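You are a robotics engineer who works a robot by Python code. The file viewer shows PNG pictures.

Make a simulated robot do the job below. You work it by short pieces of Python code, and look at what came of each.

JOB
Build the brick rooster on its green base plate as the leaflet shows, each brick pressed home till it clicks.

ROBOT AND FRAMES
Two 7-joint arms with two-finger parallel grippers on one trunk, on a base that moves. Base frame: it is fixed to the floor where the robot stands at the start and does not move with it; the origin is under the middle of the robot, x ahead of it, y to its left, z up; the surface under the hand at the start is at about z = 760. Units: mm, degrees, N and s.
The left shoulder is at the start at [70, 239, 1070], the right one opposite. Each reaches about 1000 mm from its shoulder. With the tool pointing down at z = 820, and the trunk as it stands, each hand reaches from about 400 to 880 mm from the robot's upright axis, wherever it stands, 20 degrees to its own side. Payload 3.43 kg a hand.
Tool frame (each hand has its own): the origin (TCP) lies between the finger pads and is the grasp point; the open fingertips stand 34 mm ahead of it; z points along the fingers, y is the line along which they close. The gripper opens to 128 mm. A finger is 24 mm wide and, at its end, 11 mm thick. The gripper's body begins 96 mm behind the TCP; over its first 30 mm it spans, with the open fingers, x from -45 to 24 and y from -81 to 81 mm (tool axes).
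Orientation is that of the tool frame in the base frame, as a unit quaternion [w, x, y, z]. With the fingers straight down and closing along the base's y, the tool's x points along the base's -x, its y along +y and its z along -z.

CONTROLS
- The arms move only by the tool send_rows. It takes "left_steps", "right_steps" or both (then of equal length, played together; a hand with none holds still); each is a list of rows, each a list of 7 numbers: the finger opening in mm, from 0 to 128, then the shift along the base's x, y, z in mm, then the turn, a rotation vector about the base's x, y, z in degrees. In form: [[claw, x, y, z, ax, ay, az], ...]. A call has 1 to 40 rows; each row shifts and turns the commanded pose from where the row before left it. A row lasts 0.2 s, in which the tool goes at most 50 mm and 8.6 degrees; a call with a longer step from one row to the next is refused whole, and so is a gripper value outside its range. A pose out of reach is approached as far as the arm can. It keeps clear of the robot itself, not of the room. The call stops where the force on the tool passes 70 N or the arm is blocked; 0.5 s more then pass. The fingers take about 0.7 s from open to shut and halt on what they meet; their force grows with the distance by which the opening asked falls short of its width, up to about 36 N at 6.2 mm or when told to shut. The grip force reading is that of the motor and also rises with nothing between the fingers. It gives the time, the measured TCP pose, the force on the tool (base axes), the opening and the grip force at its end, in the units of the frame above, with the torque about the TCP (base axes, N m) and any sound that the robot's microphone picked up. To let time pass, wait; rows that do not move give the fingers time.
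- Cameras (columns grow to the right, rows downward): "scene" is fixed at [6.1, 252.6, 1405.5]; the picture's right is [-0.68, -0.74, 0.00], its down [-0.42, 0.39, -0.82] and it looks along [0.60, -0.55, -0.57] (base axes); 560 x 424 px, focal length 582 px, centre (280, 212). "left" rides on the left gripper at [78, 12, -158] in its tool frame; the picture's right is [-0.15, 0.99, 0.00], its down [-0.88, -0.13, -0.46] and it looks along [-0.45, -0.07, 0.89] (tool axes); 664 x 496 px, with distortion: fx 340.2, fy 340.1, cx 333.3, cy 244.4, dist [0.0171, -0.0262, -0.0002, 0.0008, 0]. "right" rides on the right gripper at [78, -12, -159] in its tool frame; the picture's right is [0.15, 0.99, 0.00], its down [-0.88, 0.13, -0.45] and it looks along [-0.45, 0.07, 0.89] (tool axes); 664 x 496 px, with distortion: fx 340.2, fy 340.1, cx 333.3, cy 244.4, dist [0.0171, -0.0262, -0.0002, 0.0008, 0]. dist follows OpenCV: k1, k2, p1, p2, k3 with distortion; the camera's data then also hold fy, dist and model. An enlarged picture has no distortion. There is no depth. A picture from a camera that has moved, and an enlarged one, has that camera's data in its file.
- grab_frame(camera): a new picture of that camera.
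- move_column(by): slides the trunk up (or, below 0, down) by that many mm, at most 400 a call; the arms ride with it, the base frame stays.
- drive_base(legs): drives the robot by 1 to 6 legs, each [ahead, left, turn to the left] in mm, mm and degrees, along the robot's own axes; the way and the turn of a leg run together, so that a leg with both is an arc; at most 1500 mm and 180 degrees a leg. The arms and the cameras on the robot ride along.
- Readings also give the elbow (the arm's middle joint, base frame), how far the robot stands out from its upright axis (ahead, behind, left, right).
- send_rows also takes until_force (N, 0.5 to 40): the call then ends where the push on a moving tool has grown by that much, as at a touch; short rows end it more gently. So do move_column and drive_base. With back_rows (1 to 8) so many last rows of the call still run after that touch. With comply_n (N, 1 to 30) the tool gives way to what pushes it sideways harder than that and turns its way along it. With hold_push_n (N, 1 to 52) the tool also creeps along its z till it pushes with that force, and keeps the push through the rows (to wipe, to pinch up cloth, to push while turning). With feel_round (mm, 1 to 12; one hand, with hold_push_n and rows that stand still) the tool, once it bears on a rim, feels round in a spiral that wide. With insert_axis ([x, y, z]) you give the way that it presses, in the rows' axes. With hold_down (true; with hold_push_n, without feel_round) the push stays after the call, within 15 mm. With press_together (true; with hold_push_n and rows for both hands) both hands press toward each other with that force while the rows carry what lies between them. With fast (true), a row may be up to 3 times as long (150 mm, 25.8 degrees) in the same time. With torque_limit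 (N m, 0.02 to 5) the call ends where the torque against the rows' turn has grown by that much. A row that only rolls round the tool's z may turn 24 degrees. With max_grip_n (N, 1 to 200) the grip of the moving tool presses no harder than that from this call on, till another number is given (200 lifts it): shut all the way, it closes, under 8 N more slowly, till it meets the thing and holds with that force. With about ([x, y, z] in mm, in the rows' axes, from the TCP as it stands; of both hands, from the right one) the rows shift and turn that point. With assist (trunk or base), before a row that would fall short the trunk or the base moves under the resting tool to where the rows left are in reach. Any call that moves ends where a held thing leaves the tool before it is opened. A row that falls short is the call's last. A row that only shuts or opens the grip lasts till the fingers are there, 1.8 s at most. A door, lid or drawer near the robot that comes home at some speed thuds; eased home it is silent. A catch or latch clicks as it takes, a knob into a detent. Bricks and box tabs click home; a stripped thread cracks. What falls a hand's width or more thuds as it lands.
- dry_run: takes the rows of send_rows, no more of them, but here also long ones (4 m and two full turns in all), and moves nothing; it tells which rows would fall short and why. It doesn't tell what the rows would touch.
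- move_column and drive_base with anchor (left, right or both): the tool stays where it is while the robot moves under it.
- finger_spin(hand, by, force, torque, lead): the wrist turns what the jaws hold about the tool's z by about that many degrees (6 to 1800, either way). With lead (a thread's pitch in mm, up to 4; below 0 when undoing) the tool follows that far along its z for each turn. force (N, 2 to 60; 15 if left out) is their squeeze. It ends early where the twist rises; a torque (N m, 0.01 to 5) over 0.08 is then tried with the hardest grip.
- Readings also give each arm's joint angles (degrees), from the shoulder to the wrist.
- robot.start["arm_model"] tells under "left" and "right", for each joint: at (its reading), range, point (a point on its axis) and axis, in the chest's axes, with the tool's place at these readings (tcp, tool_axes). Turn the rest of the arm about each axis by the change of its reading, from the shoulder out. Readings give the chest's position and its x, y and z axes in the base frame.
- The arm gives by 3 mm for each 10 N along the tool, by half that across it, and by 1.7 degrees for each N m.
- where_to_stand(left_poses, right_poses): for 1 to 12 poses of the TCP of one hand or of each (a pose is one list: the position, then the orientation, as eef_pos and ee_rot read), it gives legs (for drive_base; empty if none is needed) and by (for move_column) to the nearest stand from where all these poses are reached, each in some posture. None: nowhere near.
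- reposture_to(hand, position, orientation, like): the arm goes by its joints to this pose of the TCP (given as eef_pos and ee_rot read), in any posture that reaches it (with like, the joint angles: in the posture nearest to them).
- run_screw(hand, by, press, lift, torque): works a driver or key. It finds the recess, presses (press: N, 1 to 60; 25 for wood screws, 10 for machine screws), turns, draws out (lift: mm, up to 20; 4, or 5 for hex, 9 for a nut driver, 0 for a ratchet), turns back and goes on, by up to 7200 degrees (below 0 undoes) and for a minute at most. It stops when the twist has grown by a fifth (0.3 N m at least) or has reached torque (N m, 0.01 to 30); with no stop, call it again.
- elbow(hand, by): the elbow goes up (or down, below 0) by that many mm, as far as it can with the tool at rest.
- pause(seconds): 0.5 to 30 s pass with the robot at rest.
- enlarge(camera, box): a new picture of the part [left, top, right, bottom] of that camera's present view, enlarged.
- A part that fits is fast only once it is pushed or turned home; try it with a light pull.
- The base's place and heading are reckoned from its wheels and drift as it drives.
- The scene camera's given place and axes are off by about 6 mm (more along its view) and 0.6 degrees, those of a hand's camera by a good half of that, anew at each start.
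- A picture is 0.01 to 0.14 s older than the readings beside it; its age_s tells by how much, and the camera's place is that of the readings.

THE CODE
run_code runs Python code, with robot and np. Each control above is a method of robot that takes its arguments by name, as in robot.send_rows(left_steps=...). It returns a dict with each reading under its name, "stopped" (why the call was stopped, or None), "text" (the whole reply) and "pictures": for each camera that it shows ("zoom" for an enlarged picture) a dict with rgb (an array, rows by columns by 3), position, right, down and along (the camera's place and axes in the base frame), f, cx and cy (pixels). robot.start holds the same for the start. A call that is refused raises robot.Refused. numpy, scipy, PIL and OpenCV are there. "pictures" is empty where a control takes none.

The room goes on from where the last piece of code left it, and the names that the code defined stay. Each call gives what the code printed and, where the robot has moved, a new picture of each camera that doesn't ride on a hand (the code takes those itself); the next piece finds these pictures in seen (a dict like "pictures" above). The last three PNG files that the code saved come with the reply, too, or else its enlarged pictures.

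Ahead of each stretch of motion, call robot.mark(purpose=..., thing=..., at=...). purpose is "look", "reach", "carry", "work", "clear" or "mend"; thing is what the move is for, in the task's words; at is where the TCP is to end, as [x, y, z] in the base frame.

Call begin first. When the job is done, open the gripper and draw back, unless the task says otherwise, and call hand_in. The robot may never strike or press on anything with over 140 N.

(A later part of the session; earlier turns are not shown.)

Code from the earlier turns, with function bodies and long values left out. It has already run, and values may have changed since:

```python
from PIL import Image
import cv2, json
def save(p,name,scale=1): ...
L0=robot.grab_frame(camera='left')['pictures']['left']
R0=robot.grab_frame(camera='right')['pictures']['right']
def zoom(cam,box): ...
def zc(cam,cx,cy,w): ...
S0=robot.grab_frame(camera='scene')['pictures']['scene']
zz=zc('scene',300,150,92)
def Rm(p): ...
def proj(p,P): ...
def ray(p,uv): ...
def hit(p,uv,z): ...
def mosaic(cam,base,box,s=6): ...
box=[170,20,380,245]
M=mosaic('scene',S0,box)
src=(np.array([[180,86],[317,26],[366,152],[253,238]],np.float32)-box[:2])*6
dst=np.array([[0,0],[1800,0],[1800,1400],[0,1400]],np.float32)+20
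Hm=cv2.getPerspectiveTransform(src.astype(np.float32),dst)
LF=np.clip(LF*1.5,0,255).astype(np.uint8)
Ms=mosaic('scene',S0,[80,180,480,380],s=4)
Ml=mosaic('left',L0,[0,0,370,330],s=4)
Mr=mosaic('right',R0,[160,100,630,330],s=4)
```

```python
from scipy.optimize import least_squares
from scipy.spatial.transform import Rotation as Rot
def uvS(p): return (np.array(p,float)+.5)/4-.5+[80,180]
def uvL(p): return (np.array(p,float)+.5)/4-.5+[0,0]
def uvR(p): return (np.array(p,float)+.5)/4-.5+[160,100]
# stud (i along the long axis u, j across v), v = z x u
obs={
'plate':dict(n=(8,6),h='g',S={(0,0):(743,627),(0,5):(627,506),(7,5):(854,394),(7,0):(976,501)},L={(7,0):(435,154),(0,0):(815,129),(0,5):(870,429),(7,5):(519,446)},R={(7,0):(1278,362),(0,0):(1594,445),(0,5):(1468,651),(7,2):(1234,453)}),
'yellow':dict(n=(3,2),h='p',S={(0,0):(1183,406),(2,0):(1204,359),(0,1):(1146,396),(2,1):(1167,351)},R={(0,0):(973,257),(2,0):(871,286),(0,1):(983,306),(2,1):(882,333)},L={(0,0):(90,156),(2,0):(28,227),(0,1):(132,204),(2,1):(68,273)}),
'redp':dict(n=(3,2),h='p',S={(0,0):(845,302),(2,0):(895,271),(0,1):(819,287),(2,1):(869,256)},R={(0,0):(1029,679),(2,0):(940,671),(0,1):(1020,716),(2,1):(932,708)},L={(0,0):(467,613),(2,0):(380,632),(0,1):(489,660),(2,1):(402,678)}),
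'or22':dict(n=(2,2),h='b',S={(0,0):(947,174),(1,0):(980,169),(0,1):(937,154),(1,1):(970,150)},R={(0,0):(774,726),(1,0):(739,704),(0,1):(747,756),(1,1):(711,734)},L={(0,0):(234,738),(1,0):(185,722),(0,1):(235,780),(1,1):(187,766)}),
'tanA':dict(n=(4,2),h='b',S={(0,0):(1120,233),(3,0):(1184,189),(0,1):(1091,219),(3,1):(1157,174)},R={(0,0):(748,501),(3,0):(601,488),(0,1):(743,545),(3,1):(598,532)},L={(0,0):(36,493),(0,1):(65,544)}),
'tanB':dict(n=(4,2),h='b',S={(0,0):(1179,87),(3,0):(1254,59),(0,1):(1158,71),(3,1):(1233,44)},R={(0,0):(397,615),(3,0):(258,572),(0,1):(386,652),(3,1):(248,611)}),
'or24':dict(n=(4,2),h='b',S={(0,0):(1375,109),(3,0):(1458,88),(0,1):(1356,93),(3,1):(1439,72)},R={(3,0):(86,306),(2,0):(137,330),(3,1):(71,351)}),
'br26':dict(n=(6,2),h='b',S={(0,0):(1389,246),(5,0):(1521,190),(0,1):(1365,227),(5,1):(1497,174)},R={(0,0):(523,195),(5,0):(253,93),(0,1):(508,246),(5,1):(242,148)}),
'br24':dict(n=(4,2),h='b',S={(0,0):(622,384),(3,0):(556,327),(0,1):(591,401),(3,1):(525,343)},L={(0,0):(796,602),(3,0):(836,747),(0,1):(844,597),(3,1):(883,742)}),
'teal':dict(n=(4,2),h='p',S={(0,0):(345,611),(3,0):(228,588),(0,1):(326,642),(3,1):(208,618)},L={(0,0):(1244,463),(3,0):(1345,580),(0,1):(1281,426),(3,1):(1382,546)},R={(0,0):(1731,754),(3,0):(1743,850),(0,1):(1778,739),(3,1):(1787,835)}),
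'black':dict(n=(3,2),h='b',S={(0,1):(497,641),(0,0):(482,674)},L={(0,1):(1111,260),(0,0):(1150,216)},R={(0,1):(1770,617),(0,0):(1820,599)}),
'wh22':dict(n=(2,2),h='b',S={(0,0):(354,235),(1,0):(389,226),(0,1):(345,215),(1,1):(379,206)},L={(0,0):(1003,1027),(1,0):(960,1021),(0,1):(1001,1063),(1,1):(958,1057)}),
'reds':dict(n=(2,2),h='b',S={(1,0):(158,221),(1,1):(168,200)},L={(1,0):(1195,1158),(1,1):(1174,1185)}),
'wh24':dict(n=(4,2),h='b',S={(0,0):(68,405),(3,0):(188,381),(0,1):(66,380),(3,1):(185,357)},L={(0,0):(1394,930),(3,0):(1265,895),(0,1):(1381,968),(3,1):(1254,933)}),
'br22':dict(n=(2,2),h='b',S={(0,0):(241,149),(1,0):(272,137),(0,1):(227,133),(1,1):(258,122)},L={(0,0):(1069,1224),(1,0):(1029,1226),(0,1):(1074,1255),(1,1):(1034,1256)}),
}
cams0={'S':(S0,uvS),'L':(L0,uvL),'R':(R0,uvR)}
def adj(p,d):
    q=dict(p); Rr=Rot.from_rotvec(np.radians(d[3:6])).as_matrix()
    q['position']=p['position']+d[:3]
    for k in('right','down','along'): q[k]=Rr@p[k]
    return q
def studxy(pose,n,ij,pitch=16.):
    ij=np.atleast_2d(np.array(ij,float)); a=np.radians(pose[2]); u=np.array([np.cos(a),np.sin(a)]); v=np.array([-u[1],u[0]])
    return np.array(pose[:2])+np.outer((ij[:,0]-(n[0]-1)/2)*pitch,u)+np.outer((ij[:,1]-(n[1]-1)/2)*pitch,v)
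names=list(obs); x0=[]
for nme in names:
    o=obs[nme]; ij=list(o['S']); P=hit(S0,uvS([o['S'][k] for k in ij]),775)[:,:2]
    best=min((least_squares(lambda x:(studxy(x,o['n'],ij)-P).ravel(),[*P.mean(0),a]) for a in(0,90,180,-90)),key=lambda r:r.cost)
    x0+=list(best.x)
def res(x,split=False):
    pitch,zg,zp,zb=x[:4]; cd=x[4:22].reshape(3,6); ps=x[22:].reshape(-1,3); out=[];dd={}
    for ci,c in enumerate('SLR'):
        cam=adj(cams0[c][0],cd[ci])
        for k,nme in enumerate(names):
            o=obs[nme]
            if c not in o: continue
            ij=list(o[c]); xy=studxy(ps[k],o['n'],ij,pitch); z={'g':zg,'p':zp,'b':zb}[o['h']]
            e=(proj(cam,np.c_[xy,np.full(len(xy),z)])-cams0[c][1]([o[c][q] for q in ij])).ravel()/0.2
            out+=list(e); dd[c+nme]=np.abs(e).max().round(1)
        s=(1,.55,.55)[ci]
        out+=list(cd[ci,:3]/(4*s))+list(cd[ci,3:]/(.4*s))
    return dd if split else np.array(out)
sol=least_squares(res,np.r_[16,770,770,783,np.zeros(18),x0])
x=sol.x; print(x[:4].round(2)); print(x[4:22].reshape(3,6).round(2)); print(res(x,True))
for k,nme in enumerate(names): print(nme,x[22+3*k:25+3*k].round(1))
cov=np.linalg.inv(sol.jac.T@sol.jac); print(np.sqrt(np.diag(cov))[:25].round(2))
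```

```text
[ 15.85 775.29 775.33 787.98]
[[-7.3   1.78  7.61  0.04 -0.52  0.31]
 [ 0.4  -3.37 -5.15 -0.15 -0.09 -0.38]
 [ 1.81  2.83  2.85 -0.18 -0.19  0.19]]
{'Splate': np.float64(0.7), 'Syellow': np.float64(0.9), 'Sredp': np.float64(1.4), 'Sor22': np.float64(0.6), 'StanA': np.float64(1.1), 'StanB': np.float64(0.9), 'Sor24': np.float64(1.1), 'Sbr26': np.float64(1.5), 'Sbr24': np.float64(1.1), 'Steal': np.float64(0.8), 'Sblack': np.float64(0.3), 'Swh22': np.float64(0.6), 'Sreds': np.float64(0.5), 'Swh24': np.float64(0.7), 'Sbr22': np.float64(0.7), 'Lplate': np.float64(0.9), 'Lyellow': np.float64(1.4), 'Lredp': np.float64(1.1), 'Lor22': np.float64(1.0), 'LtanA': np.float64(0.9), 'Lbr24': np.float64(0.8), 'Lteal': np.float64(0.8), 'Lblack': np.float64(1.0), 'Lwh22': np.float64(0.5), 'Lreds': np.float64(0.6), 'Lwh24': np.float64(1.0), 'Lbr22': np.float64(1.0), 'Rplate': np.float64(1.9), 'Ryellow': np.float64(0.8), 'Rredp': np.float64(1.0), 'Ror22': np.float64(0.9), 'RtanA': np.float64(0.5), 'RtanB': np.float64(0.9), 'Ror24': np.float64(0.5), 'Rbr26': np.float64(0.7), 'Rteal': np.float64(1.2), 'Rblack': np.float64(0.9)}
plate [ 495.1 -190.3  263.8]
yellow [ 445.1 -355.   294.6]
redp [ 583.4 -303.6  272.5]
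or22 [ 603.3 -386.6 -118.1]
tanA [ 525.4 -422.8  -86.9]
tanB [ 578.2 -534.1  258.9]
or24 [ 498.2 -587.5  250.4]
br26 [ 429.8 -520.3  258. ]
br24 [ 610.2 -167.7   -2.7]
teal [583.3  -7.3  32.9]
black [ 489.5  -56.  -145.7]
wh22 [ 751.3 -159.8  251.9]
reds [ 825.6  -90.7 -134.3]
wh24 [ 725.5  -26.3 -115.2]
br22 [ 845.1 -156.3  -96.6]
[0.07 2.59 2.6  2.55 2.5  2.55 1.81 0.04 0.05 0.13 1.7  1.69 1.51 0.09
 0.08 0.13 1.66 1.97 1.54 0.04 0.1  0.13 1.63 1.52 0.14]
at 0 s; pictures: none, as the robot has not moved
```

```python
import time
sol=least_squares(lambda x: np.r_[res(x),(x[0]-16)/.002,(x[1]-x[2])/.01,(x[3]-x[2]-12.8)/.2],sol.x)
x=sol.x; print(x[:4].round(2)); print(x[4:22].reshape(3,6).round(2), sol.cost)
POSE={nme:x[22+3*k:25+3*k].copy() for k,nme in enumerate(names)}
for k in POSE: print(k,POSE[k].round(1))
cd0=x[4:22].reshape(3,6).copy()
Sa=adj(S0,cd0[0]); La=adj(L0,cd0[1]); Ra=adj(R0,cd0[2])
bl,br=hit(Sa,[[253,238],[366,152]],760); e=(br-bl)/np.linalg.norm(br-bl)
for uv,b in(((180,86),bl),((317,26),br)):
    v=ray(Sa,uv)[0]; t=((b-Sa['position'])@e)/(v@e); print('top',(Sa['position']+t*v).round(),'bottom',b.round())
print('foot',hit(Sa,[[178,206]],760).round())
def rect(cam,c,z,half,res_=0.1,yaw=0):
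    n=int(round(2*half/res_))+1; g=np.linspace(-half,half,n); gx,gy=np.meshgrid(g,g)
    a=np.radians(yaw); X=c[0]+gx*np.cos(a)-gy*np.sin(a); Y=c[1]+gx*np.sin(a)+gy*np.cos(a)
    q=proj(cam,np.c_[X.ravel(),Y.ravel(),np.full(n*n,z)]).reshape(n,n,2).astype(np.float32)
    return cv2.remap(cam['rgb'],q[...,0],q[...,1],cv2.INTER_CUBIC)
def zoom_at(cname,cam,P,half_mm,minw=None):
    uv=proj(cam,P)[0]; d=(np.array(P)-cam['position'])@cam['along']
    fw,fh=(560,424) if cname=='scene' else (664,496)
    w=max(2*half_mm*cam['f']/d*fw/fh,fw/6); w=min(w,fw); h=w*fh/fw
    x0=np.clip(uv[0]-w/2,0,fw-w); y0=np.clip(uv[1]-h/2,0,fh-h)
    return zoom(cname,[x0,y0,x0+w,y0+h])
P=[*POSE['teal'][:2],x[2]]
z=adj(zoom_at('left',La,P,40),cd0[1]); im=rect(z,P,P[2],40,0.08,POSE['teal'][2]); Image.fromarray(im).save('a.png')
P=[*POSE['tanA'][:2],x[3]]
z=adj(zoom_at('right',Ra,P,40),cd0[2]); im=rect(z,P,P[2],40,0.08,POSE['tanA'][2]); Image.fromarray(im).save('b.png')
save(zc('scene',213,352,60),'c.png',2)
```

```text
[ 16.   771.18 771.18 783.96]
[[-10.65   5.39   9.05   0.04  -0.53   0.31]
 [  1.63  -2.04  -5.2   -0.13  -0.1   -0.38]
 [  1.59   0.41   2.46  -0.19  -0.18   0.18]] 55.18708924916061
plate [ 496.2 -190.6  263.8]
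yellow [ 445.8 -356.8  294.6]
redp [ 585.3 -304.9  272.5]
or22 [ 605.4 -388.7 -118.1]
tanA [ 526.7 -425.2  -86.9]
tanB [ 580.1 -537.5  258.9]
or24 [ 499.3 -591.3  250.4]
br26 [ 430.4 -523.5  258. ]
br24 [ 612.3 -167.8   -2.7]
teal [585.2  -6.   32.9]
black [ 490.5  -55.2 -145.7]
wh22 [ 754.7 -159.9  251.9]
reds [ 829.7  -90.2 -134.3]
wh24 [ 728.7  -25.2 -115.2]
br22 [ 849.4 -156.3  -96.6]
top [ 822. -254. 1021.] bottom [ 671. -282.  760.]
top [ 891. -660. 1025.] bottom [ 746. -687.  760.]
foot [[ 855. -239.  760.]]
at 0 s; pictures: a.png, b.png, c.png
```

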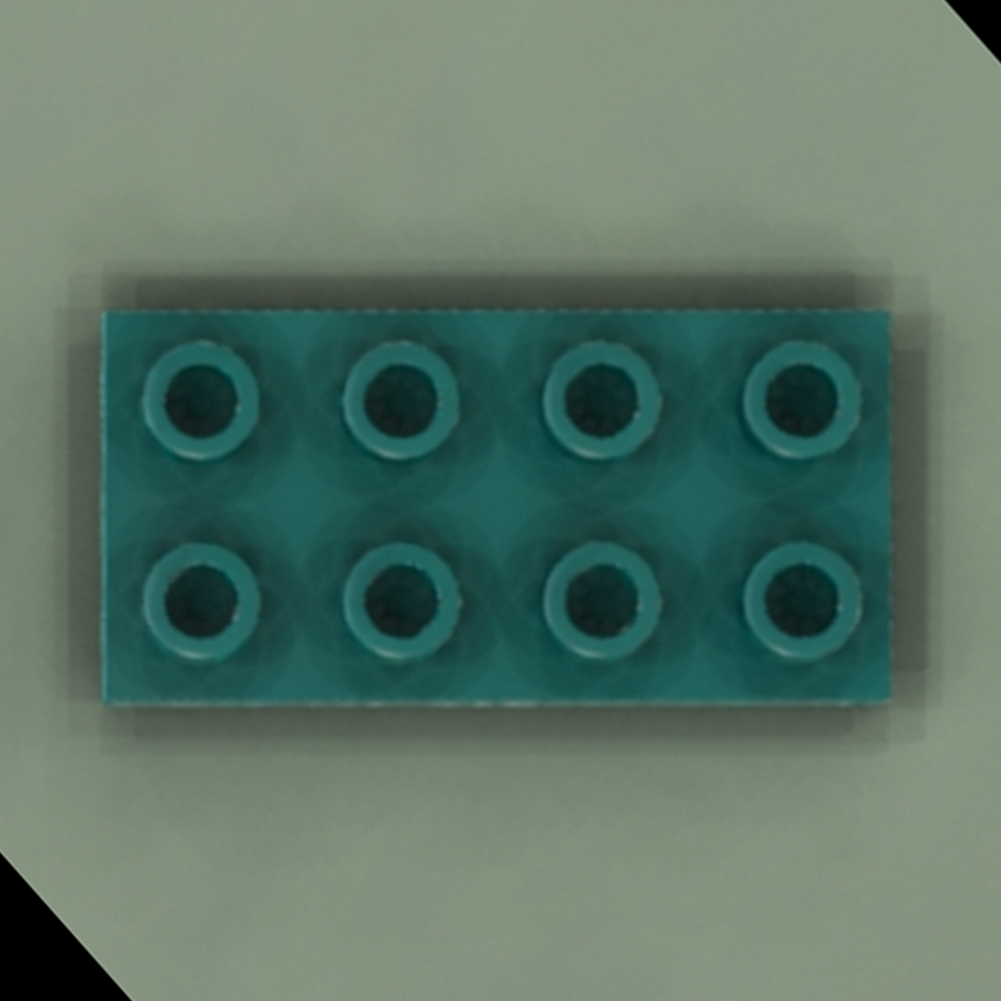

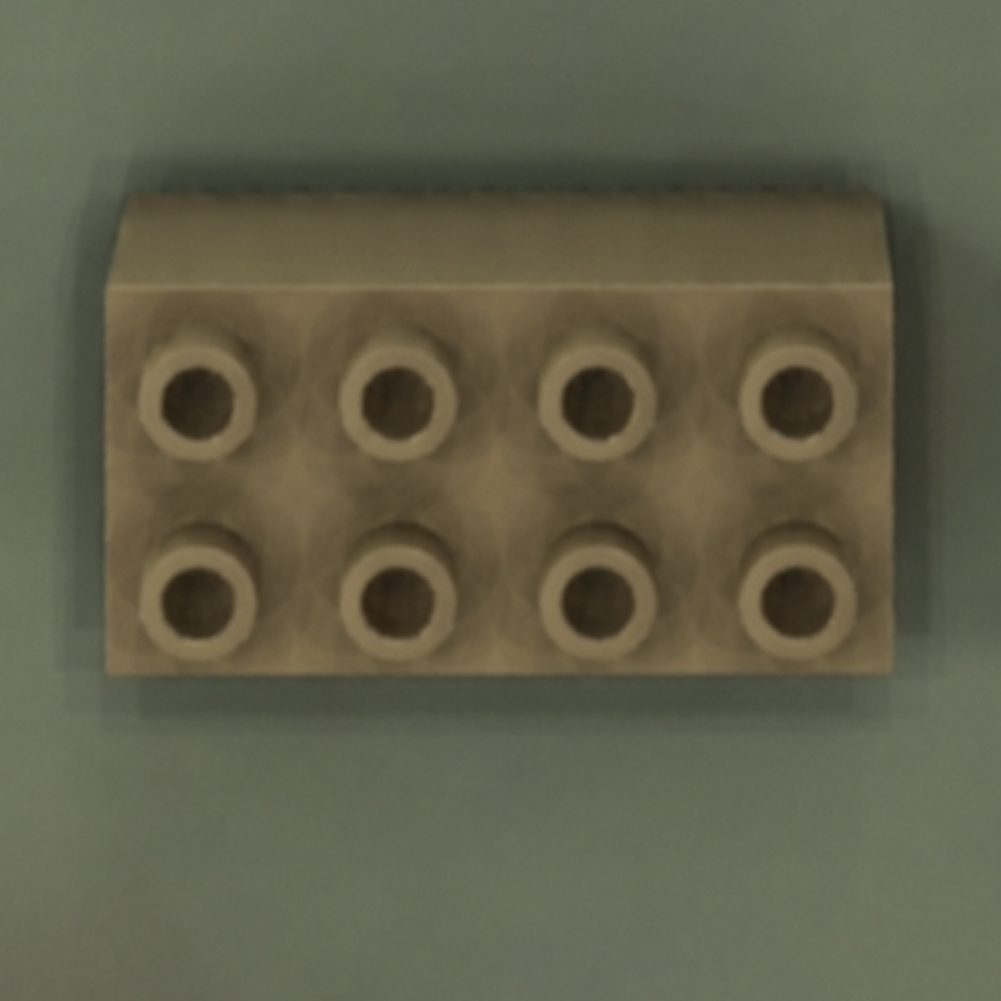

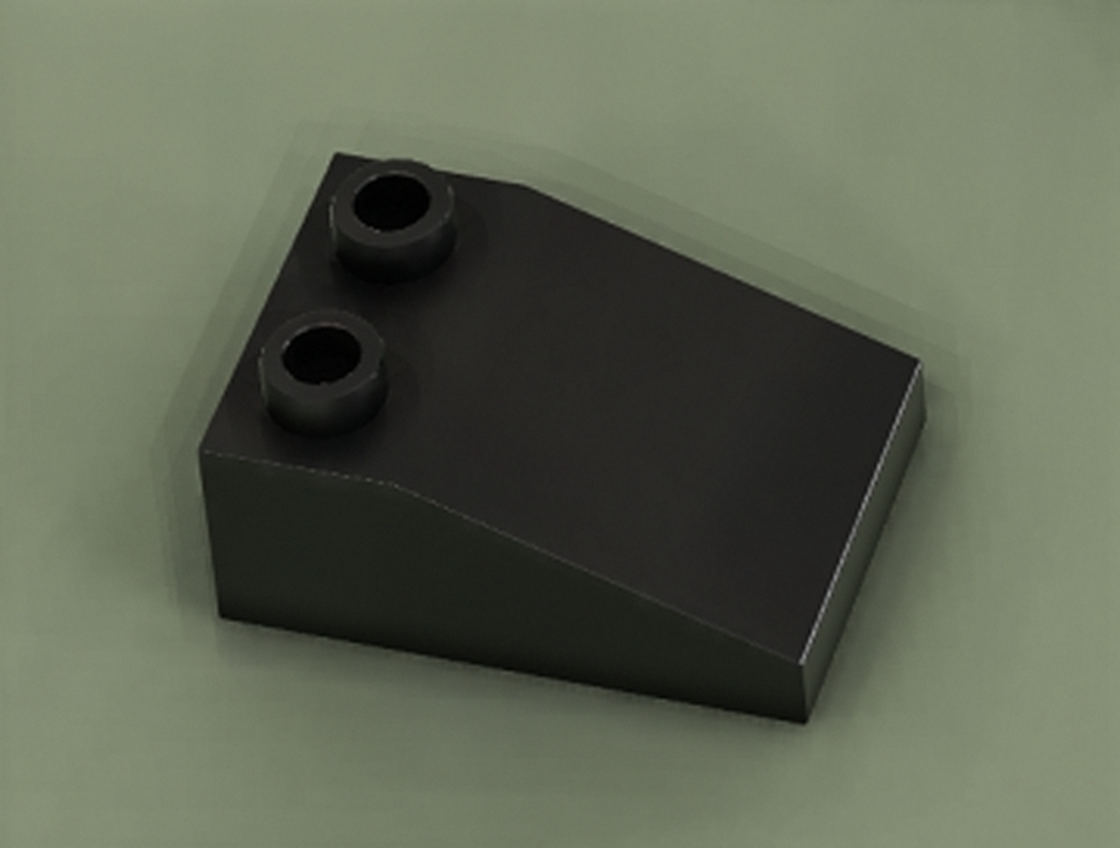

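```python
from scipy.ndimage import map_coordinates, gaussian_filter
HS=4.5; HB=19.2; HP=6.4
NS={k:obs[k]['n'] for k in obs}
HT={k:(HB if obs[k]['h']=='b' else HP) for k in obs}
def studs_local(nme):
    n=NS[nme]; ij=[(i,j) for i in range(n[0]) for j in range(n[1])]
    if nme=='black': ij=[(0,0),(0,1)]
    if nme=='reds': ij=[(1,0),(1,1)]
    ij=np.array(ij,float); return np.c_[(ij-(np.array(n)-1)/2)*16,np.zeros(len(ij))]
def Rz(a): return Rot.from_euler('z',a,degrees=True).as_matrix()
def cadj(p,d):
    q=dict(p); R=Rm(p); U,_,Vt=np.linalg.svd(R); R=U@Vt
    R2=Rot.from_rotvec(np.radians(d[3:6])).as_matrix().T@R
    q['position']=p['position']+R.T@d[:3]; q['right'],q['down'],q['along']=R2
    return q
CAL={}
for c,p,d in(('scene',S0,cd0[0]),('left',L0,cd0[1]),('right',R0,cd0[2])): CAL[c]=np.r_[Rm(p)@d[:3],Rm(p)@d[3:]]
def sample(z,P):
    q=proj(z,P.reshape(-1,3))-.5
    if 'lg' not in z: z['lg']=gaussian_filter(np.log(z['rgb'].astype(float).mean(2)+12),0.8)
    h,w=z['lg'].shape
    v=map_coordinates(z['lg'],[q[:,1],q[:,0]],order=1,mode='nearest')
    return v.reshape(P.shape[:-1])
ANG=np.linspace(0,2*np.pi,40,endpoint=False); CS=np.c_[np.cos(ANG),np.sin(ANG)]
def ringscore(z,C,R,offs):
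    # C (n,3) centres, R object axes; offs (m,2)
    ax=R[:,:2].T; c=C[:,None,None,:]+(offs@ax)[None,:,None,:]; dirs=(CS[::2]@ax)[None,None]
    a=sample(z,c+2.3*dirs); b=sample(z,c+3.7*dirs)
    g=np.clip(b-a,-.35,.35); return g.mean(2)-.5*g.std(2)
def ringfit(z,c,R):
    ax=R[:,:2].T; dirs=CS@ax; rr=np.arange(1.9,4.05,.05)
    for it in range(2):
        pr=sample(z,c+rr[None,:,None]*dirs[:,None,:]); g=np.gradient(gaussian_filter(pr,(0,2)),axis=1)/.05
        k=g[:,3:-3].argmax(1)+3; r=rr[k]; gm=g[np.arange(len(k)),k]
        A=np.c_[CS,np.ones(len(CS))]; w=np.ones(len(r))
        for _ in range(6):
            s=np.linalg.lstsq(A*w[:,None],r*w,rcond=None)[0]; e=r-A@s; w=1/np.sqrt(1+(e/.12)**2)
        c=c+s[:2]@ax
    return c,s[2],(np.abs(e)<.2).mean(),np.median(gm)
def detect(cname,base,Ploc,R,t,search=6,vis=None,minin=.7):
    """studs of a rigid thing; returns list of (index, normalised xy in the nominal camera), picture"""
    cam=cadj(base,CAL[cname]); C=Ploc@R.T+t; fw,fh=(560,424) if cname=='scene' else (664,496)
    uv=proj(cam,C); dep=(C-cam['position'])@cam['along']
    ok=(dep>50)&(uv[:,0]>8)&(uv[:,0]<fw-8)&(uv[:,1]>8)&(uv[:,1]<fh-8)
    if ok.sum()==0: return [],None
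    m=(search+8)*cam['f']/dep[ok].min(); lo=uv[ok].min(0)-m; hi=uv[ok].max(0)+m
    w=min(max(hi[0]-lo[0],(hi[1]-lo[1])*fw/fh,fw/6),fw); h=w*fh/fw; cc=(lo+hi)/2
    x0=np.clip(cc[0]-w/2,0,fw-w); y0=np.clip(cc[1]-h/2,0,fh-h)
    zn=zoom(cname,[x0,y0,x0+w,y0+h]); z=cadj(zn,CAL[cname])
    g=np.arange(-search,search+.01,.5); offs=np.stack(np.meshgrid(g,g),-1).reshape(-1,2)
    idx=np.where(ok)[0]; sc=ringscore(z,C[idx],R,offs); o=offs[np.clip(sc,0,None).sum(0).argmax()]
    g=np.arange(-1.5,1.51,.25); of2=np.stack(np.meshgrid(g,g),-1).reshape(-1,2)+o
    sc=ringscore(z,C[idx],R,of2); out=[]; im=zn['rgb'].copy()
    for a,i in enumerate(idx):
        c=C[i]+of2[sc[a].argmax()]@R[:,:2].T
        c,r,inl,gm=ringfit(z,c,R)
        good=(2.6<r<3.3) and inl>=minin and gm>.12 and sc[a].max()>.03
        cc=(c-z['position'])@Rm(z).T
        if good: out.append((i,cc[:2]/cc[2]))
        pts=proj(z,c+r*CS@R[:,:2].T)-.5
        cv2.polylines(im,[np.round(pts*16).astype(np.int32)],True,(0,255,0) if good else (255,0,0),1,cv2.LINE_AA,4)
    return out,im
ZT=760.3
SHOTS=[]  # dict(cam, base, obs={key:(Ploc,xy)})
def shot(cname,things,search=6):
    base=robot.grab_frame(camera=cname)['pictures'][cname]; sh=dict(cam=cname,base={k:v for k,v in base.items() if k!='rgb'},obs={},ims={},rgb=base['rgb'])
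    for nme in things:
        Pl=studs_local(nme); p=POSE[nme]
        o,im=detect(cname,base,Pl,Rz(p[2]),np.array([p[0],p[1],ZT+HT[nme]+HS]),search)
        if len(o)>=2: sh['obs'][nme]=(Pl[[i for i,_ in o]]+[0,0,HT[nme]+HS],np.array([q for _,q in o])); sh['ims'][nme]=im
    print(cname,{k:len(v[0]) for k,v in sh['obs'].items()})
    return sh
for c in('scene','left','right'): SHOTS.append(shot(c,names,3))
Image.fromarray(SHOTS[1]['ims']['plate']).save('a.png');Image.fromarray(SHOTS[0]['ims']['plate']).save('b.png');Image.fromarray(SHOTS[2]['ims']['br26']).save('c.png')
ST=dict(robot.start)
def Rtool(psi): return Rz(psi)@np.diag([-1.,1,-1])
def q2R(q): return Rot.from_quat([q[1],q[2],q[3],q[0]]).as_matrix()
def dry(hand,seq):
    p=np.array(ST[hand+'_eef_pos']); R=q2R(ST[hand+'_ee_rot']); ps=np.degrees(np.arctan2(-R[0,1],R[1,1])); rows=[]
    for *P,psi in seq:
        rows.append([60,*(np.array(P)-p),0,0,psi-ps]); p=np.array(P); ps=psi
    print(robot.dry_run(**{hand+'_steps':[[float(v) for v in r] for r in rows]})['text'])
dry('right',[(527,-425,850,93),(527,-425,801,93),(527,-425,850,93),(500,-159,850,-6),(500,-159,807,-6),(500,-159,850,-6),(580,-537,850,79),(580,-537,801,79),(493,-222,850,-6),(430,-523,850,78),(430,-523,801,78),(496,-190,880,84),(496,-190,826,84),(499,-591,801,70),(493,-222,930,84)])
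dry('right',[(527,-425,850,-87),(527,-425,801,-87),(527,-425,850,-87),(500,-159,850,-6),(500,-159,807,-6),(500,-159,850,-6),(580,-537,850,-101),(580,-537,801,-101),(493,-222,850,-6),(430,-523,850,-102),(430,-523,801,-102),(496,-190,880,-96),(496,-190,826,-96),(499,-591,801,-110),(493,-222,930,-96)])
```

```text
scene {'plate': 48, 'yellow': 6, 'redp': 6, 'or22': 4, 'tanA': 8, 'tanB': 8, 'or24': 8, 'br26': 12, 'br24': 8, 'teal': 8, 'black': 2, 'wh22': 4, 'reds': 2, 'wh24': 8, 'br22': 4}
left {'plate': 48, 'yellow': 5, 'redp': 6, 'or22': 4, 'tanA': 2, 'br24': 8, 'teal': 8, 'black': 2, 'wh22': 4, 'reds': 2, 'wh24': 8, 'br22': 4}
right {'plate': 40, 'yellow': 6, 'redp': 6, 'or22': 4, 'tanA': 8, 'tanB': 8, 'or24': 3, 'br26': 12, 'teal': 8, 'black': 2}
every row is in reach
right hand would fall short: row 5 (row 5: joint 1, 2 at its end (1 is at the shoulder); short by 5.0 mm and 0.0 degrees; another posture of the arm reaches the last pose; with assist the robot looks for a place from which the rows are in reach)
at 0 s; pictures: scene, a.png, b.png, c.png
```

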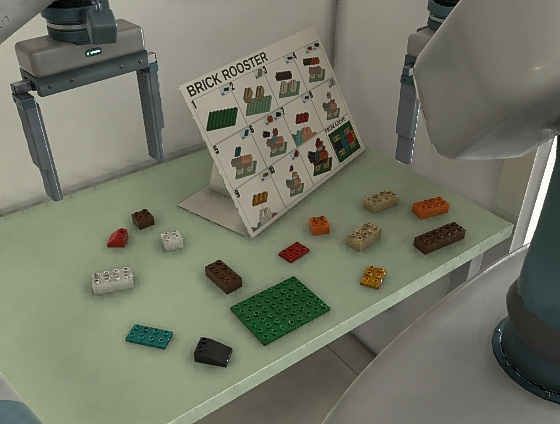

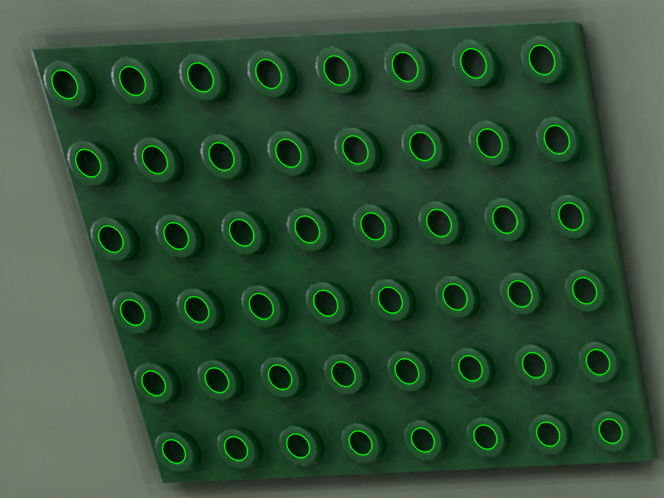

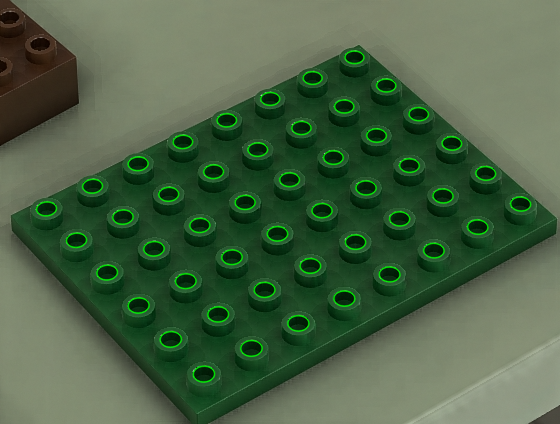

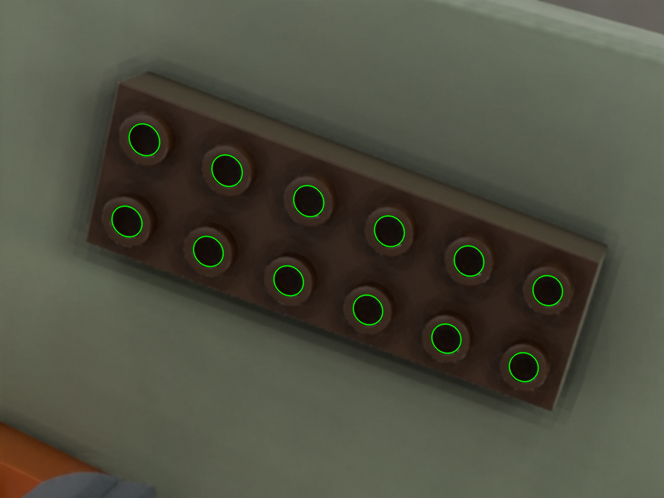

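```python
from scipy.sparse import lil_matrix
def obsres(cam,P,xy):
    c=(P-cam['position'])@Rm(cam).T
    return ((c[:,:2]/c[:,2:]-xy)*c[:,2:]).ravel()   # mm across the ray
def BA(verbose=True,sp=.25,sr=.06):
    global ZT
    keys=sorted({k for s in SHOTS for k in s['obs']}); cn=['scene','left','right']
    x0=np.r_[ZT,np.concatenate([CAL[c] for c in cn]),np.concatenate([POSE[k] for k in keys]),np.zeros(6*len(SHOTS))]
    o1=19; o2=19+3*len(keys)
    def f(x,split=False):
        out=[];inf=[]
        for ci,c in enumerate(cn):
            s=1 if c=='scene' else .55; d=x[1+6*ci:7+6*ci]
            out+=[d[:3]/(np.array([4,4,8])*s),d[3:]/(.4*s)]
        for si,s in enumerate(SHOTS):
            ci=cn.index(s['cam']); dn=x[o2+6*si:o2+6*si+6]; cam=cadj(s['base'],x[1+6*ci:7+6*ci]+dn); ee=[]
            out+=[dn[:3]/sp,dn[3:]/sr]
            for k,(Pl,xy) in s['obs'].items():
                p=x[o1+3*keys.index(k):][:3]
                e=obsres(cam,Pl@Rz(p[2]).T+[p[0],p[1],x[0]],xy); ee.append(e); e=e/.15
                out.append(e/(1+(e/3)**2)**.25)
            inf.append((s['cam'],np.concatenate(ee).std().round(3),dn.round(2)))
        return inf if split else np.concatenate(out)
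    so=least_squares(f,x0,x_scale='jac',max_nfev=15); x=so.x; ZT=x[0]
    for ci,c in enumerate(cn): CAL[c]=x[1+6*ci:7+6*ci].copy()
    for i,k in enumerate(keys): POSE[k]=x[o1+3*i:o1+3*i+3].copy()
    sd=np.sqrt(np.diag(np.linalg.inv(so.jac.T@so.jac)))
    if verbose:
        print('ZT',ZT.round(2),sd[0].round(2))
        for ci,c in enumerate(cn): print(c,CAL[c].round(2),sd[1+6*ci:7+6*ci].round(2))
        for i in f(x,True): print(i)
BA()
print({k:POSE[k].round(1).tolist() for k in POSE})
def upd(r):
    for k,v in r.items():
        if k not in('pictures',): ST[k]=v
    return r
def cur(hand):
    R=q2R(ST[hand+'_ee_rot']); return np.array(ST[hand+'_eef_pos'],float),R
def psi_of(R): return np.degrees(np.arctan2(-R[0,1],R[1,1]))
def show(hand):
    p,R=cur(hand); ps=psi_of(R); tilt=Rot.from_matrix(R@Rtool(ps).T).as_rotvec(degrees=True)
    print(hand,'t',ST['t'],'pos',p,'psi %.2f'%ps,'tilt',tilt.round(2),'w',ST[hand+'_width'],'grip',ST[hand+'_gripper_force'],'F',ST[hand+'_force'],'T',ST[hand+'_ft_torque'],'stop',ST['stopped'],'j',ST[hand+'_joint angles'])
def path(hand,P1,psi1,w1,up0=0,up1=0,w0=None,vmax=42,rmax=8,nmin=2,start=None,rwin=(0,1),wwin=(0,1),n=None):
    """flowing path: a Bezier that leaves upward by up0 and arrives from above by up1"""
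    P0,R0_=cur(hand) if start is None else start; ps0=psi_of(R0_); P1=np.array(P1,float)
    w0=GRIP[hand] if w0 is None else w0
    A=P0+[0,0,up0]; B=P1+[0,0,up1]
    s=np.linspace(0,1,400)[:,None]
    cp=[P0,(P0+A)/2,A,B,(P1+B)/2,P1]; from math import comb
    C=sum(comb(5,i)*(1-s)**(5-i)*s**i*cp[i] for i in range(6))
    L=np.r_[0,np.cumsum(np.linalg.norm(np.diff(C,axis=0),axis=1))]; Lt=max(L[-1],1e-6)
    tilt0=Rot.from_matrix(R0_@Rtool(ps0).T).as_rotvec()
    def win(u,w): return np.clip((u-w[0])/(w[1]-w[0]),0,1)
    def ease(u,a=.25):
        v=1/(1-a); return np.where(u<a,v*u*u/(2*a),np.where(u>1-a,1-v*(1-u)**2/(2*a),v*(u-a/2)))
    for N in ([n] if n else range(nmin,41)):
        u=np.linspace(0,1,N+1); e=ease(u)
        pts=np.stack([np.interp(e*Lt,L+np.arange(400)*1e-9,C[:,i]) for i in range(3)],1); pts[-1]=P1
        er=ease(win(u,rwin),.15); Rs=[Rot.from_rotvec(tilt0*(1-a)).as_matrix()@Rtool(ps0+(psi1-ps0)*a) for a in er]
        dr=np.array([Rot.from_matrix(Rs[i+1]@Rs[i].T).as_rotvec(degrees=True) for i in range(N)]); dp=np.diff(pts,axis=0)
        if np.linalg.norm(dp,axis=1).max()<=vmax and np.linalg.norm(dr,axis=1).max()<=rmax: break
    ws=w0+(w1-w0)*win(u[1:],wwin)
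    return [[float(ws[i]),*map(float,dp[i]),*map(float,dr[i])] for i in range(N)]
GRIP={'left':128.,'right':128.}
def send(hand,rows,**kw):
    r=upd(robot.send_rows(**{hand+'_steps':rows},**kw)); GRIP[hand]=rows[-1][0]; show(hand); return r
def mark(pu,th,at): robot.mark(purpose=pu,thing=th,at=[float(round(v,1)) for v in at])
p=POSE['tanA']; tgt=[p[0],p[1],ZT+34+45]
mark('reach','first tan 2x4 brick',[p[0],p[1],ZT+41])
rows=path('right',tgt,p[2]+180,52,up1=70); print(len(rows),tgt)
r=send('right',rows); print(r['text'])
```

```text
ZT 759.68 2.48
scene [  2.55   0.06 -15.06   0.37  -0.46   0.12] [2.04 1.88 2.41 0.06 0.12 0.1 ]
left [-1.2  -0.85  6.41 -0.07 -0.29  0.26] [1.52 1.54 2.72 0.07 0.09 0.12]
right [ 0.9   1.93 -1.35 -0.13 -0.2  -0.27] [1.53 1.59 2.73 0.07 0.08 0.12]
('scene', np.float64(0.023), array([ 0.01,  0.  , -0.01,  0.01, -0.01,  0.  ]))
('left', np.float64(0.019), array([-0.02, -0.01,  0.02, -0.  , -0.02,  0.02]))
('right', np.float64(0.021), array([ 0.01,  0.02, -0.  , -0.01, -0.01, -0.02]))
{'plate': [496.1, -190.2, 263.8], 'yellow': [445.6, -356.7, 294.5], 'redp': [585.3, -304.7, 272.3], 'or22': [605.4, -388.5, -118.2], 'tanA': [526.5, -425.0, -87.0], 'tanB': [580.2, -537.6, 258.7], 'or24': [499.3, -591.7, 250.3], 'br26': [430.1, -523.6, 258.0], 'br24': [612.3, -167.2, -2.6], 'teal': [585.2, -5.5, 32.8], 'black': [490.7, -55.0, -145.3], 'wh22': [754.7, -159.4, 252.0], 'reds': [829.5, -89.5, -133.1], 'wh24': [728.8, -24.7, -115.2], 'br22': [849.4, -155.8, -96.3]}
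14 [np.float64(526.544229292208), np.float64(-424.9882411711022), np.float64(838.6847176765724)]
right t 4.1 pos [ 525.4 -425.2  840.2] psi 93.00 tilt [ 0.25 -0.07  0.  ] w 52.1 grip 0.1 F [0.5, 1.2, 0.2] T [0.02, -0.03, 0.02] stop None j [-44.8, 123.1, 28.6, 112.3, 104.9, -62.5, -53.9]
t: 4.1
left_eef_pos: [596.8, 2.0, 1076.1]
left_ee_rot: [0.0, 0.0, 1.0, 0.001]
left_force: [1.3, 0.6, -0.4]
left_ft_torque: [0.03, -0.01, -0.01]
left_width: 128.1
left_gripper_force: 0.1
left_joint angles: [105.6, 12.0, -74.8, 82.2, -76.7, 109.8, -105.5]
left_elbow: [475.9, 298.5, 1192.0]
right_eef_pos: [525.4, -425.2, 840.2]
right_ee_rot: [-0.002, 0.725, -0.688, -0.001]
right_force: [0.5, 1.2, 0.2]
right_ft_torque: [0.02, -0.03, 0.02]
right_width: 52.1
right_gripper_force: 0.1
right_joint angles: [-44.8, 123.1, 28.6, 112.3, 104.9, -62.5, -53.9]
right_elbow: [263.1, -589.0, 1229.3]
right joints allow a turn about the tool's z of: [240.0, -120.0]
trunk travel left (down, up): [-550.0, 390.0]
robot x, y, heading: [-0.9, 1.2, -0.0]
stands out: [646.0, 299.0, 373.0, 680.0]
chest position: [4.4, -2.5, 1069.7]
chest axes: [[1.0, 0.0, -0.0041], [0.0, 1.0, 0.0016], [0.0041, -0.0016, 1.0]]
at 4 s; pictures: scene
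```

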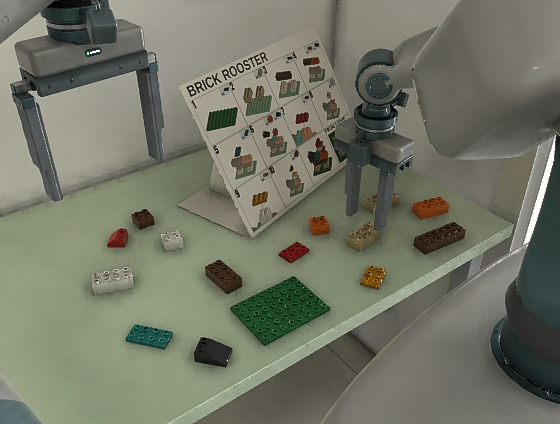

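```python
sh=shot('right',names,6); SHOTS.append(sh); Image.fromarray(sh['rgb']).save('a.png'); BA()
print({k:POSE[k].round(1).tolist() for k in POSE})
Image.fromarray(sh['ims']['tanA']).save('b.png')
S1=robot.grab_frame(camera='scene')['pictures']['scene']
z=cadj(zc('scene',368,215,93),CAL['scene'])
p,R=cur('right'); im=cv2.resize(z['rgb'],None,fx=2,fy=2,interpolation=cv2.INTER_CUBIC)
for sy in(1,-1):
    pts=np.array([[12,sy*26,34],[-12,sy*26,34],[-12,sy*37,34],[12,sy*37,34]])@R.T+p
    cv2.polylines(im,[np.round((proj(z,pts)*2-.5)*16).astype(np.int32)],True,(255,0,0),1,cv2.LINE_AA,4)
Image.fromarray(im).save('c.png')
```

```text
right {'or22': 4, 'tanA': 8, 'tanB': 2, 'br26': 10}
ZT 760.77 2.19
scene [  3.58  -0.28 -16.55   0.37  -0.43   0.13] [1.73 1.81 1.38 0.06 0.12 0.09]
left [-1.77 -1.77  4.76 -0.06 -0.31  0.29] [0.49 1.23 2.06 0.07 0.08 0.12]
right [ 0.8   0.81 -3.19 -0.1  -0.24 -0.22] [0.42 1.06 1.96 0.06 0.07 0.12]
('scene', np.float64(0.024), array([ 0.01, -0.  , -0.02,  0.01, -0.01,  0.  ]))
('left', np.float64(0.02), array([-0.02, -0.02,  0.02, -0.  , -0.02,  0.02]))
('right', np.float64(0.024), array([ 0.03,  0.03, -0.01, -0.02,  0.02, -0.04]))
('right', np.float64(0.04), array([-0.02, -0.02,  0.  ,  0.01, -0.03,  0.02]))
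{'plate': [494.3, -190.6, 263.7], 'yellow': [443.7, -357.0, 294.4], 'redp': [583.5, -305.1, 272.2], 'or22': [603.5, -389.0, -118.3], 'tanA': [524.6, -425.4, -87.0], 'tanB': [578.1, -538.0, 258.8], 'or24': [497.3, -592.1, 250.3], 'br26': [428.1, -524.0, 258.0], 'br24': [610.5, -167.7, -2.7], 'teal': [583.5, -5.9, 32.7], 'black': [489.0, -55.3, -145.4], 'wh22': [752.9, -160.0, 251.9], 'reds': [827.7, -90.0, -133.1], 'wh24': [727.0, -25.2, -115.3], 'br22': [847.6, -156.4, -96.3]}
at 4 s; pictures: a.png, b.png, c.png
```

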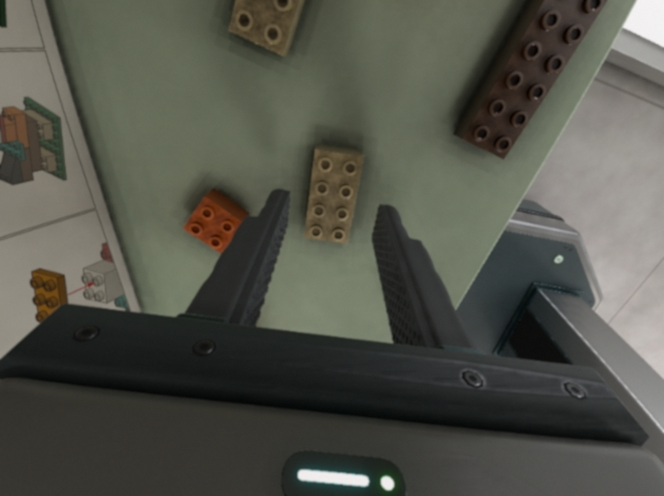

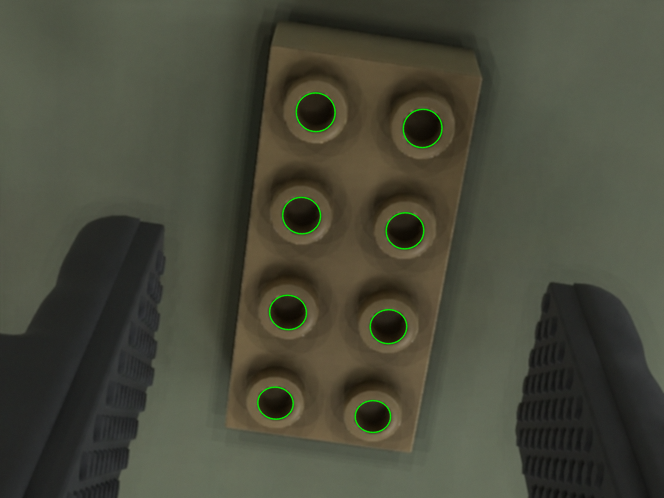

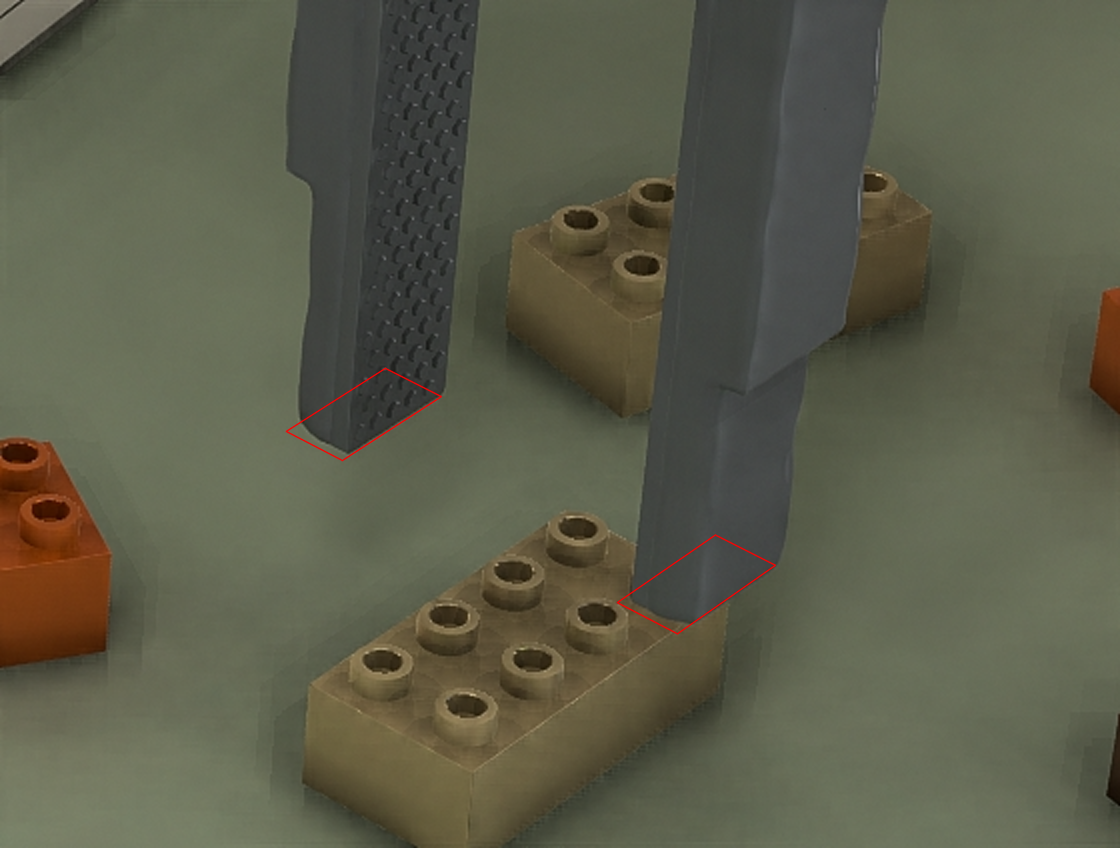

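```python
p=POSE['tanA']; tgt=[p[0],p[1],760.3+34+7]
rows=path('right',tgt,p[2]+180,46,vmax=20)
r=send('right',rows)
r=send('right',[[20,0,0,0,0,0,0]])
b=robot.grab_frame(camera='right')['pictures']['right']; save(b,'a.png')
save(zc('scene',364,230,93),'b.png',2)
```

```text
right t 5.1 pos [ 524.6 -424.7  801.8] psi 93.00 tilt [-0.34  0.48  0.  ] w 46.1 grip 0.1 F [-0.2, -0.6, -0.5] T [0.0, 0.03, 0.03] stop None j [-49.4, 124.1, 27.7, 112.0, 102.1, -58.5, -52.4]
right t 5.7 pos [ 524.7 -424.5  801.5] psi 92.92 tilt [-0.33  0.15  0.  ] w 30.6 grip 36.3 F [-0.8, -0.5, 0.6] T [0.06, 0.01, 0.0] stop None j [-49.3, 124.2, 27.5, 112.3, 101.6, -58.3, -51.8]
at 6 s; pictures: scene, a.png, b.png
```

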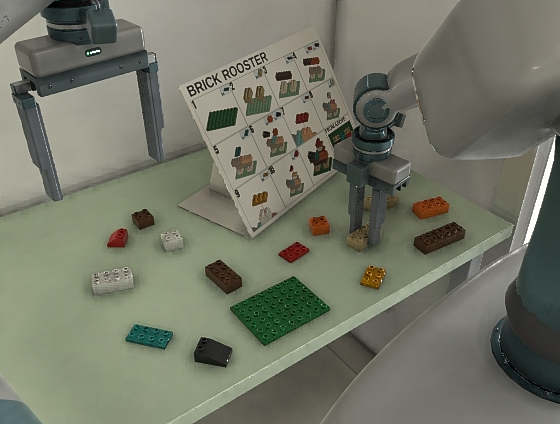

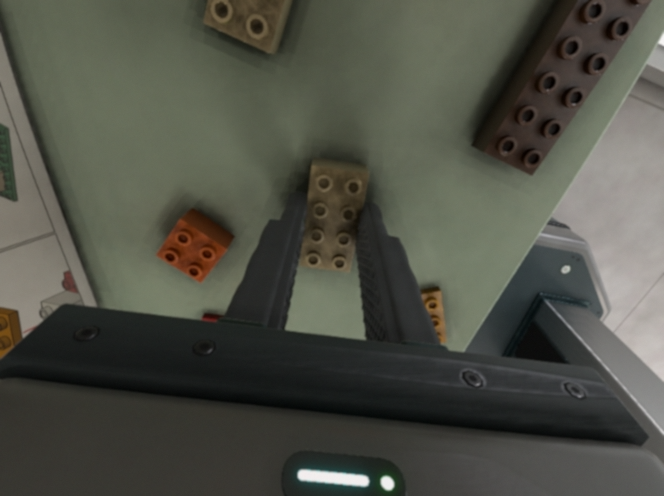

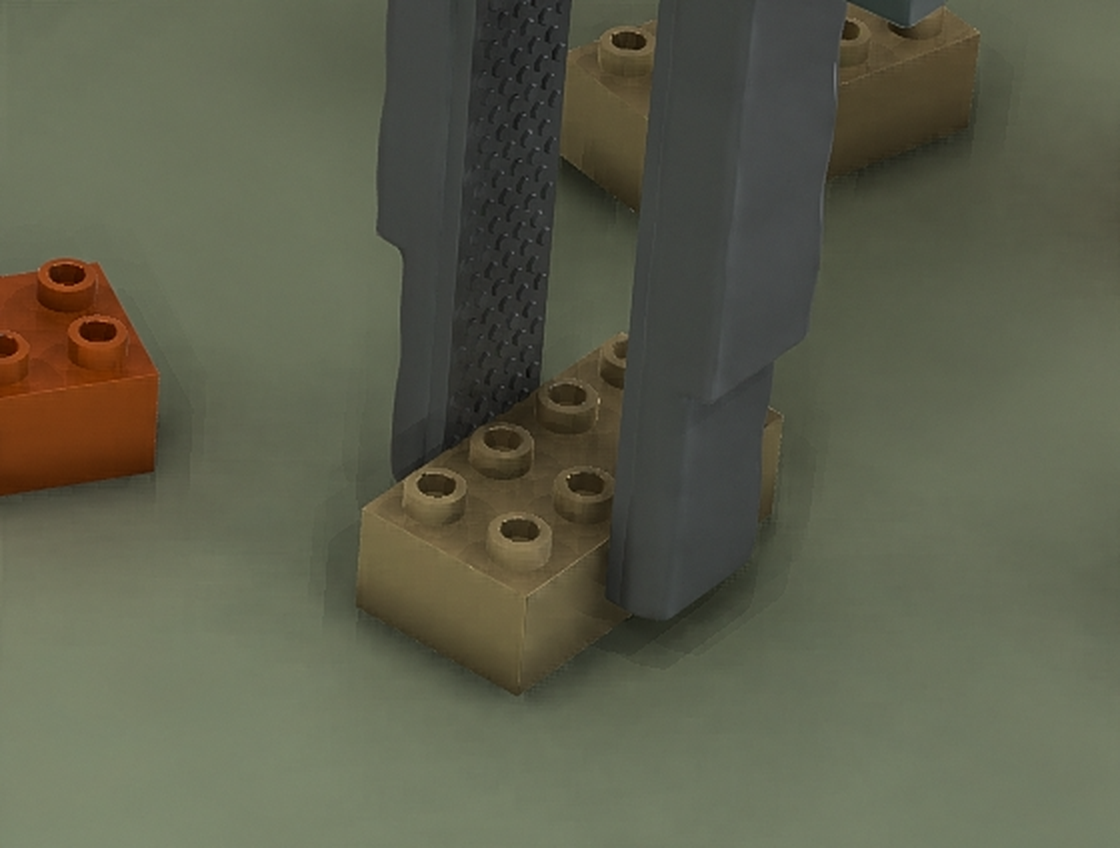

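```python
TG={'tanA':(-32,0,6.4,90),'tanB':(32,0,6.4,90),'br26':(0,0,25.6,0),'br24':(-32,0,44.8,0),'or24':(32,0,44.8,0),'teal':(0,0,64,90),
    'black':(-40,0,64,0),'or22':(32,0,64,0),'redp':(40,0,83.2,0),'wh22':(32,0,89.6,0),'yellow':(40,0,108.8,0),'reds':(32,0,115.2,0)}
BUILT=[]; LOOSE=[k for k in names if k!='plate']; HELD={}
PL=POSE['plate'].copy()
def T(R,t): M=np.eye(4); M[:3,:3]=R; M[:3,3]=t; return M
def Tp(p,z=None): return T(Rz(p[2]),[p[0],p[1],ZT if z is None else z])
def Ttg(k): g=TG[k]; return T(Rz(g[3]),g[:3])
def Ttool(hand): p,R=cur(hand); return T(R,p)
def app(M,P): return np.atleast_2d(P)@M[:3,:3].T+M[:3,3]
def boxof(k): n=NS[k]; return np.array([-n[0]*8,-n[1]*8,0.]),np.array([n[0]*8,n[1]*8,HT[k]])
def blocked(o,P,M,lo,hi,m=0):
    Mi=np.linalg.inv(M); a=app(Mi,o)[0]; d=app(Mi,P)-a; d[np.abs(d)<1e-9]=1e-9
    t0=(lo-m-a)/d; t1=(hi+m-a)/d; tn=np.minimum(t0,t1).max(1); tf=np.maximum(t0,t1).min(1)
    return (tn<tf)&(tn<1)&(tf>0)
def occluders(skip=None):
    out=[]
    for k in BUILT:
        if k!=skip: out.append((Tp(PL)@Ttg(k),*boxof(k),1.))
    for h in('left','right'):
        M=Ttool(h); w=ST[h+'_width']/2
        out+=[(M,np.array([-12,w,-96]),np.array([12,w+15,34]),1.),(M,np.array([-12,-w-15,-96]),np.array([12,-w,34]),1.),(M,np.array([-45,-85,-140]),np.array([22,85,-96]),0.)]
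        if h in HELD and HELD[h][0]!=skip:
            lo,hi=boxof(HELD[h][0]); out.append((M@HELD[h][1],lo,hi+[0,0,HS],1.))
    return out
def studs_of(k): return studs_local(k)+[0,0,HT[k]+HS]
def see(cname,base,k,M,search=4,occ=True):
    Pl=studs_of(k); o=cadj(base,CAL[cname])['position']; W=app(M,Pl); vis=np.ones(len(Pl),bool)
    if occ:
        for Mo,lo,hi,m in occluders(k):
            for dx,dy in((2.5,0),(-2.5,0),(0,2.5),(0,-2.5)): vis&=~blocked(o,W+[dx,dy,0],Mo,lo,hi,m*.3)
    Pl=Pl[vis]
    if len(Pl)==0: return Pl,np.zeros((0,2)),None
    ob,im=detect(cname,base,Pl,M[:3,:3],M[:3,3],search)
    return Pl[[i for i,_ in ob]],np.array([q for _,q in ob]).reshape(-1,2),im
def fit6(views,M0,sig):
    """views: list of (cam,Ploc,xy); perturbs M0 in base axes about the studs' centre"""
    c=app(M0,np.concatenate([v[1] for v in views])).mean(0)
    def mk(d):
        Rr=Rot.from_rotvec(np.radians(d[3:])).as_matrix(); return T(Rr,c+d[:3]-Rr@c)@M0
    def f(d):
        e=np.concatenate([obsres(cam,app(mk(d),Pl),xy) for cam,Pl,xy in views])/.06
        return np.r_[e/(1+(e/3)**2)**.25,d/np.array(sig)]
    s=least_squares(f,np.zeros(6)); M=mk(s.x)
    e=np.concatenate([obsres(cam,app(M,Pl),xy) for cam,Pl,xy in views])
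    return M,s.x,e.std()
def grab(c): return robot.grab_frame(camera=c)['pictures'][c]
def note_grasp(hand,k,add=True):
    base=grab(hand); M0=Tp(POSE[k]); Pl,xy,im=see(hand,base,k,M0,4,occ=False); cam=cadj(base,CAL[hand])
    M,d,e=fit6([(cam,Pl,xy)],M0,[3,3,.2,.2,.2,3]); print('grasp',k,len(Pl),d.round(2),e.round(3))
    print(' free',fit6([(cam,Pl,xy)],M0,[3,3,3,3,3,3])[1].round(2))
    HELD[hand]=(k,np.linalg.inv(Ttool(hand))@M); LOOSE.remove(k); print(' in tool',HELD[hand][1][:3,3].round(2))
    return im
def goal(hand,flip=None):
    k,G=HELD[hand]; out=[]
    for fl in((0,180) if NS[k][0]!=NS[k][1] else (0,90,180,270)):
        if k in('black','reds') and fl: continue
        out.append(Tp(PL)@Ttg(k)@T(Rz(fl),[0,0,0])@np.linalg.inv(G))
    ref=psi_of(cur(hand)[1]) if flip is None else flip
    return min(out,key=lambda M:abs((psi_of(M[:3,:3])-ref+180)%360-180))
im=note_grasp('right','tanA')
Mg=goal('right',-6); print(Mg.round(3))
mark('carry','first tan 2x4 brick',Mg[:3,3])
rows=path('right',Mg[:3,3]+[0,0,14],psi_of(Mg[:3,:3]),20,up0=70,up1=60,rwin=(.08,.92)); print(len(rows))
print(robot.dry_run(right_steps=rows)['text'])
```

```text
grasp tanA 8 [-0.87  1.96 -0.13 -0.1  -0.01  0.02] 0.035
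 free [-0.89  2.07 -0.4   0.03 -0.02  0.01]
 in tool [-1.31  0.78 40.85]
[[-9.94000e-01  1.11000e-01 -4.00000e-03  4.96557e+02]
 [ 1.11000e-01  9.94000e-01  3.00000e-03 -1.59534e+02]
 [ 4.00000e-03  3.00000e-03 -1.00000e+00  8.08024e+02]
 [ 0.00000e+00  0.00000e+00  0.00000e+00  1.00000e+00]]
18
every row is in reach
at 6 s; pictures: scene, 133_zoom.png
```

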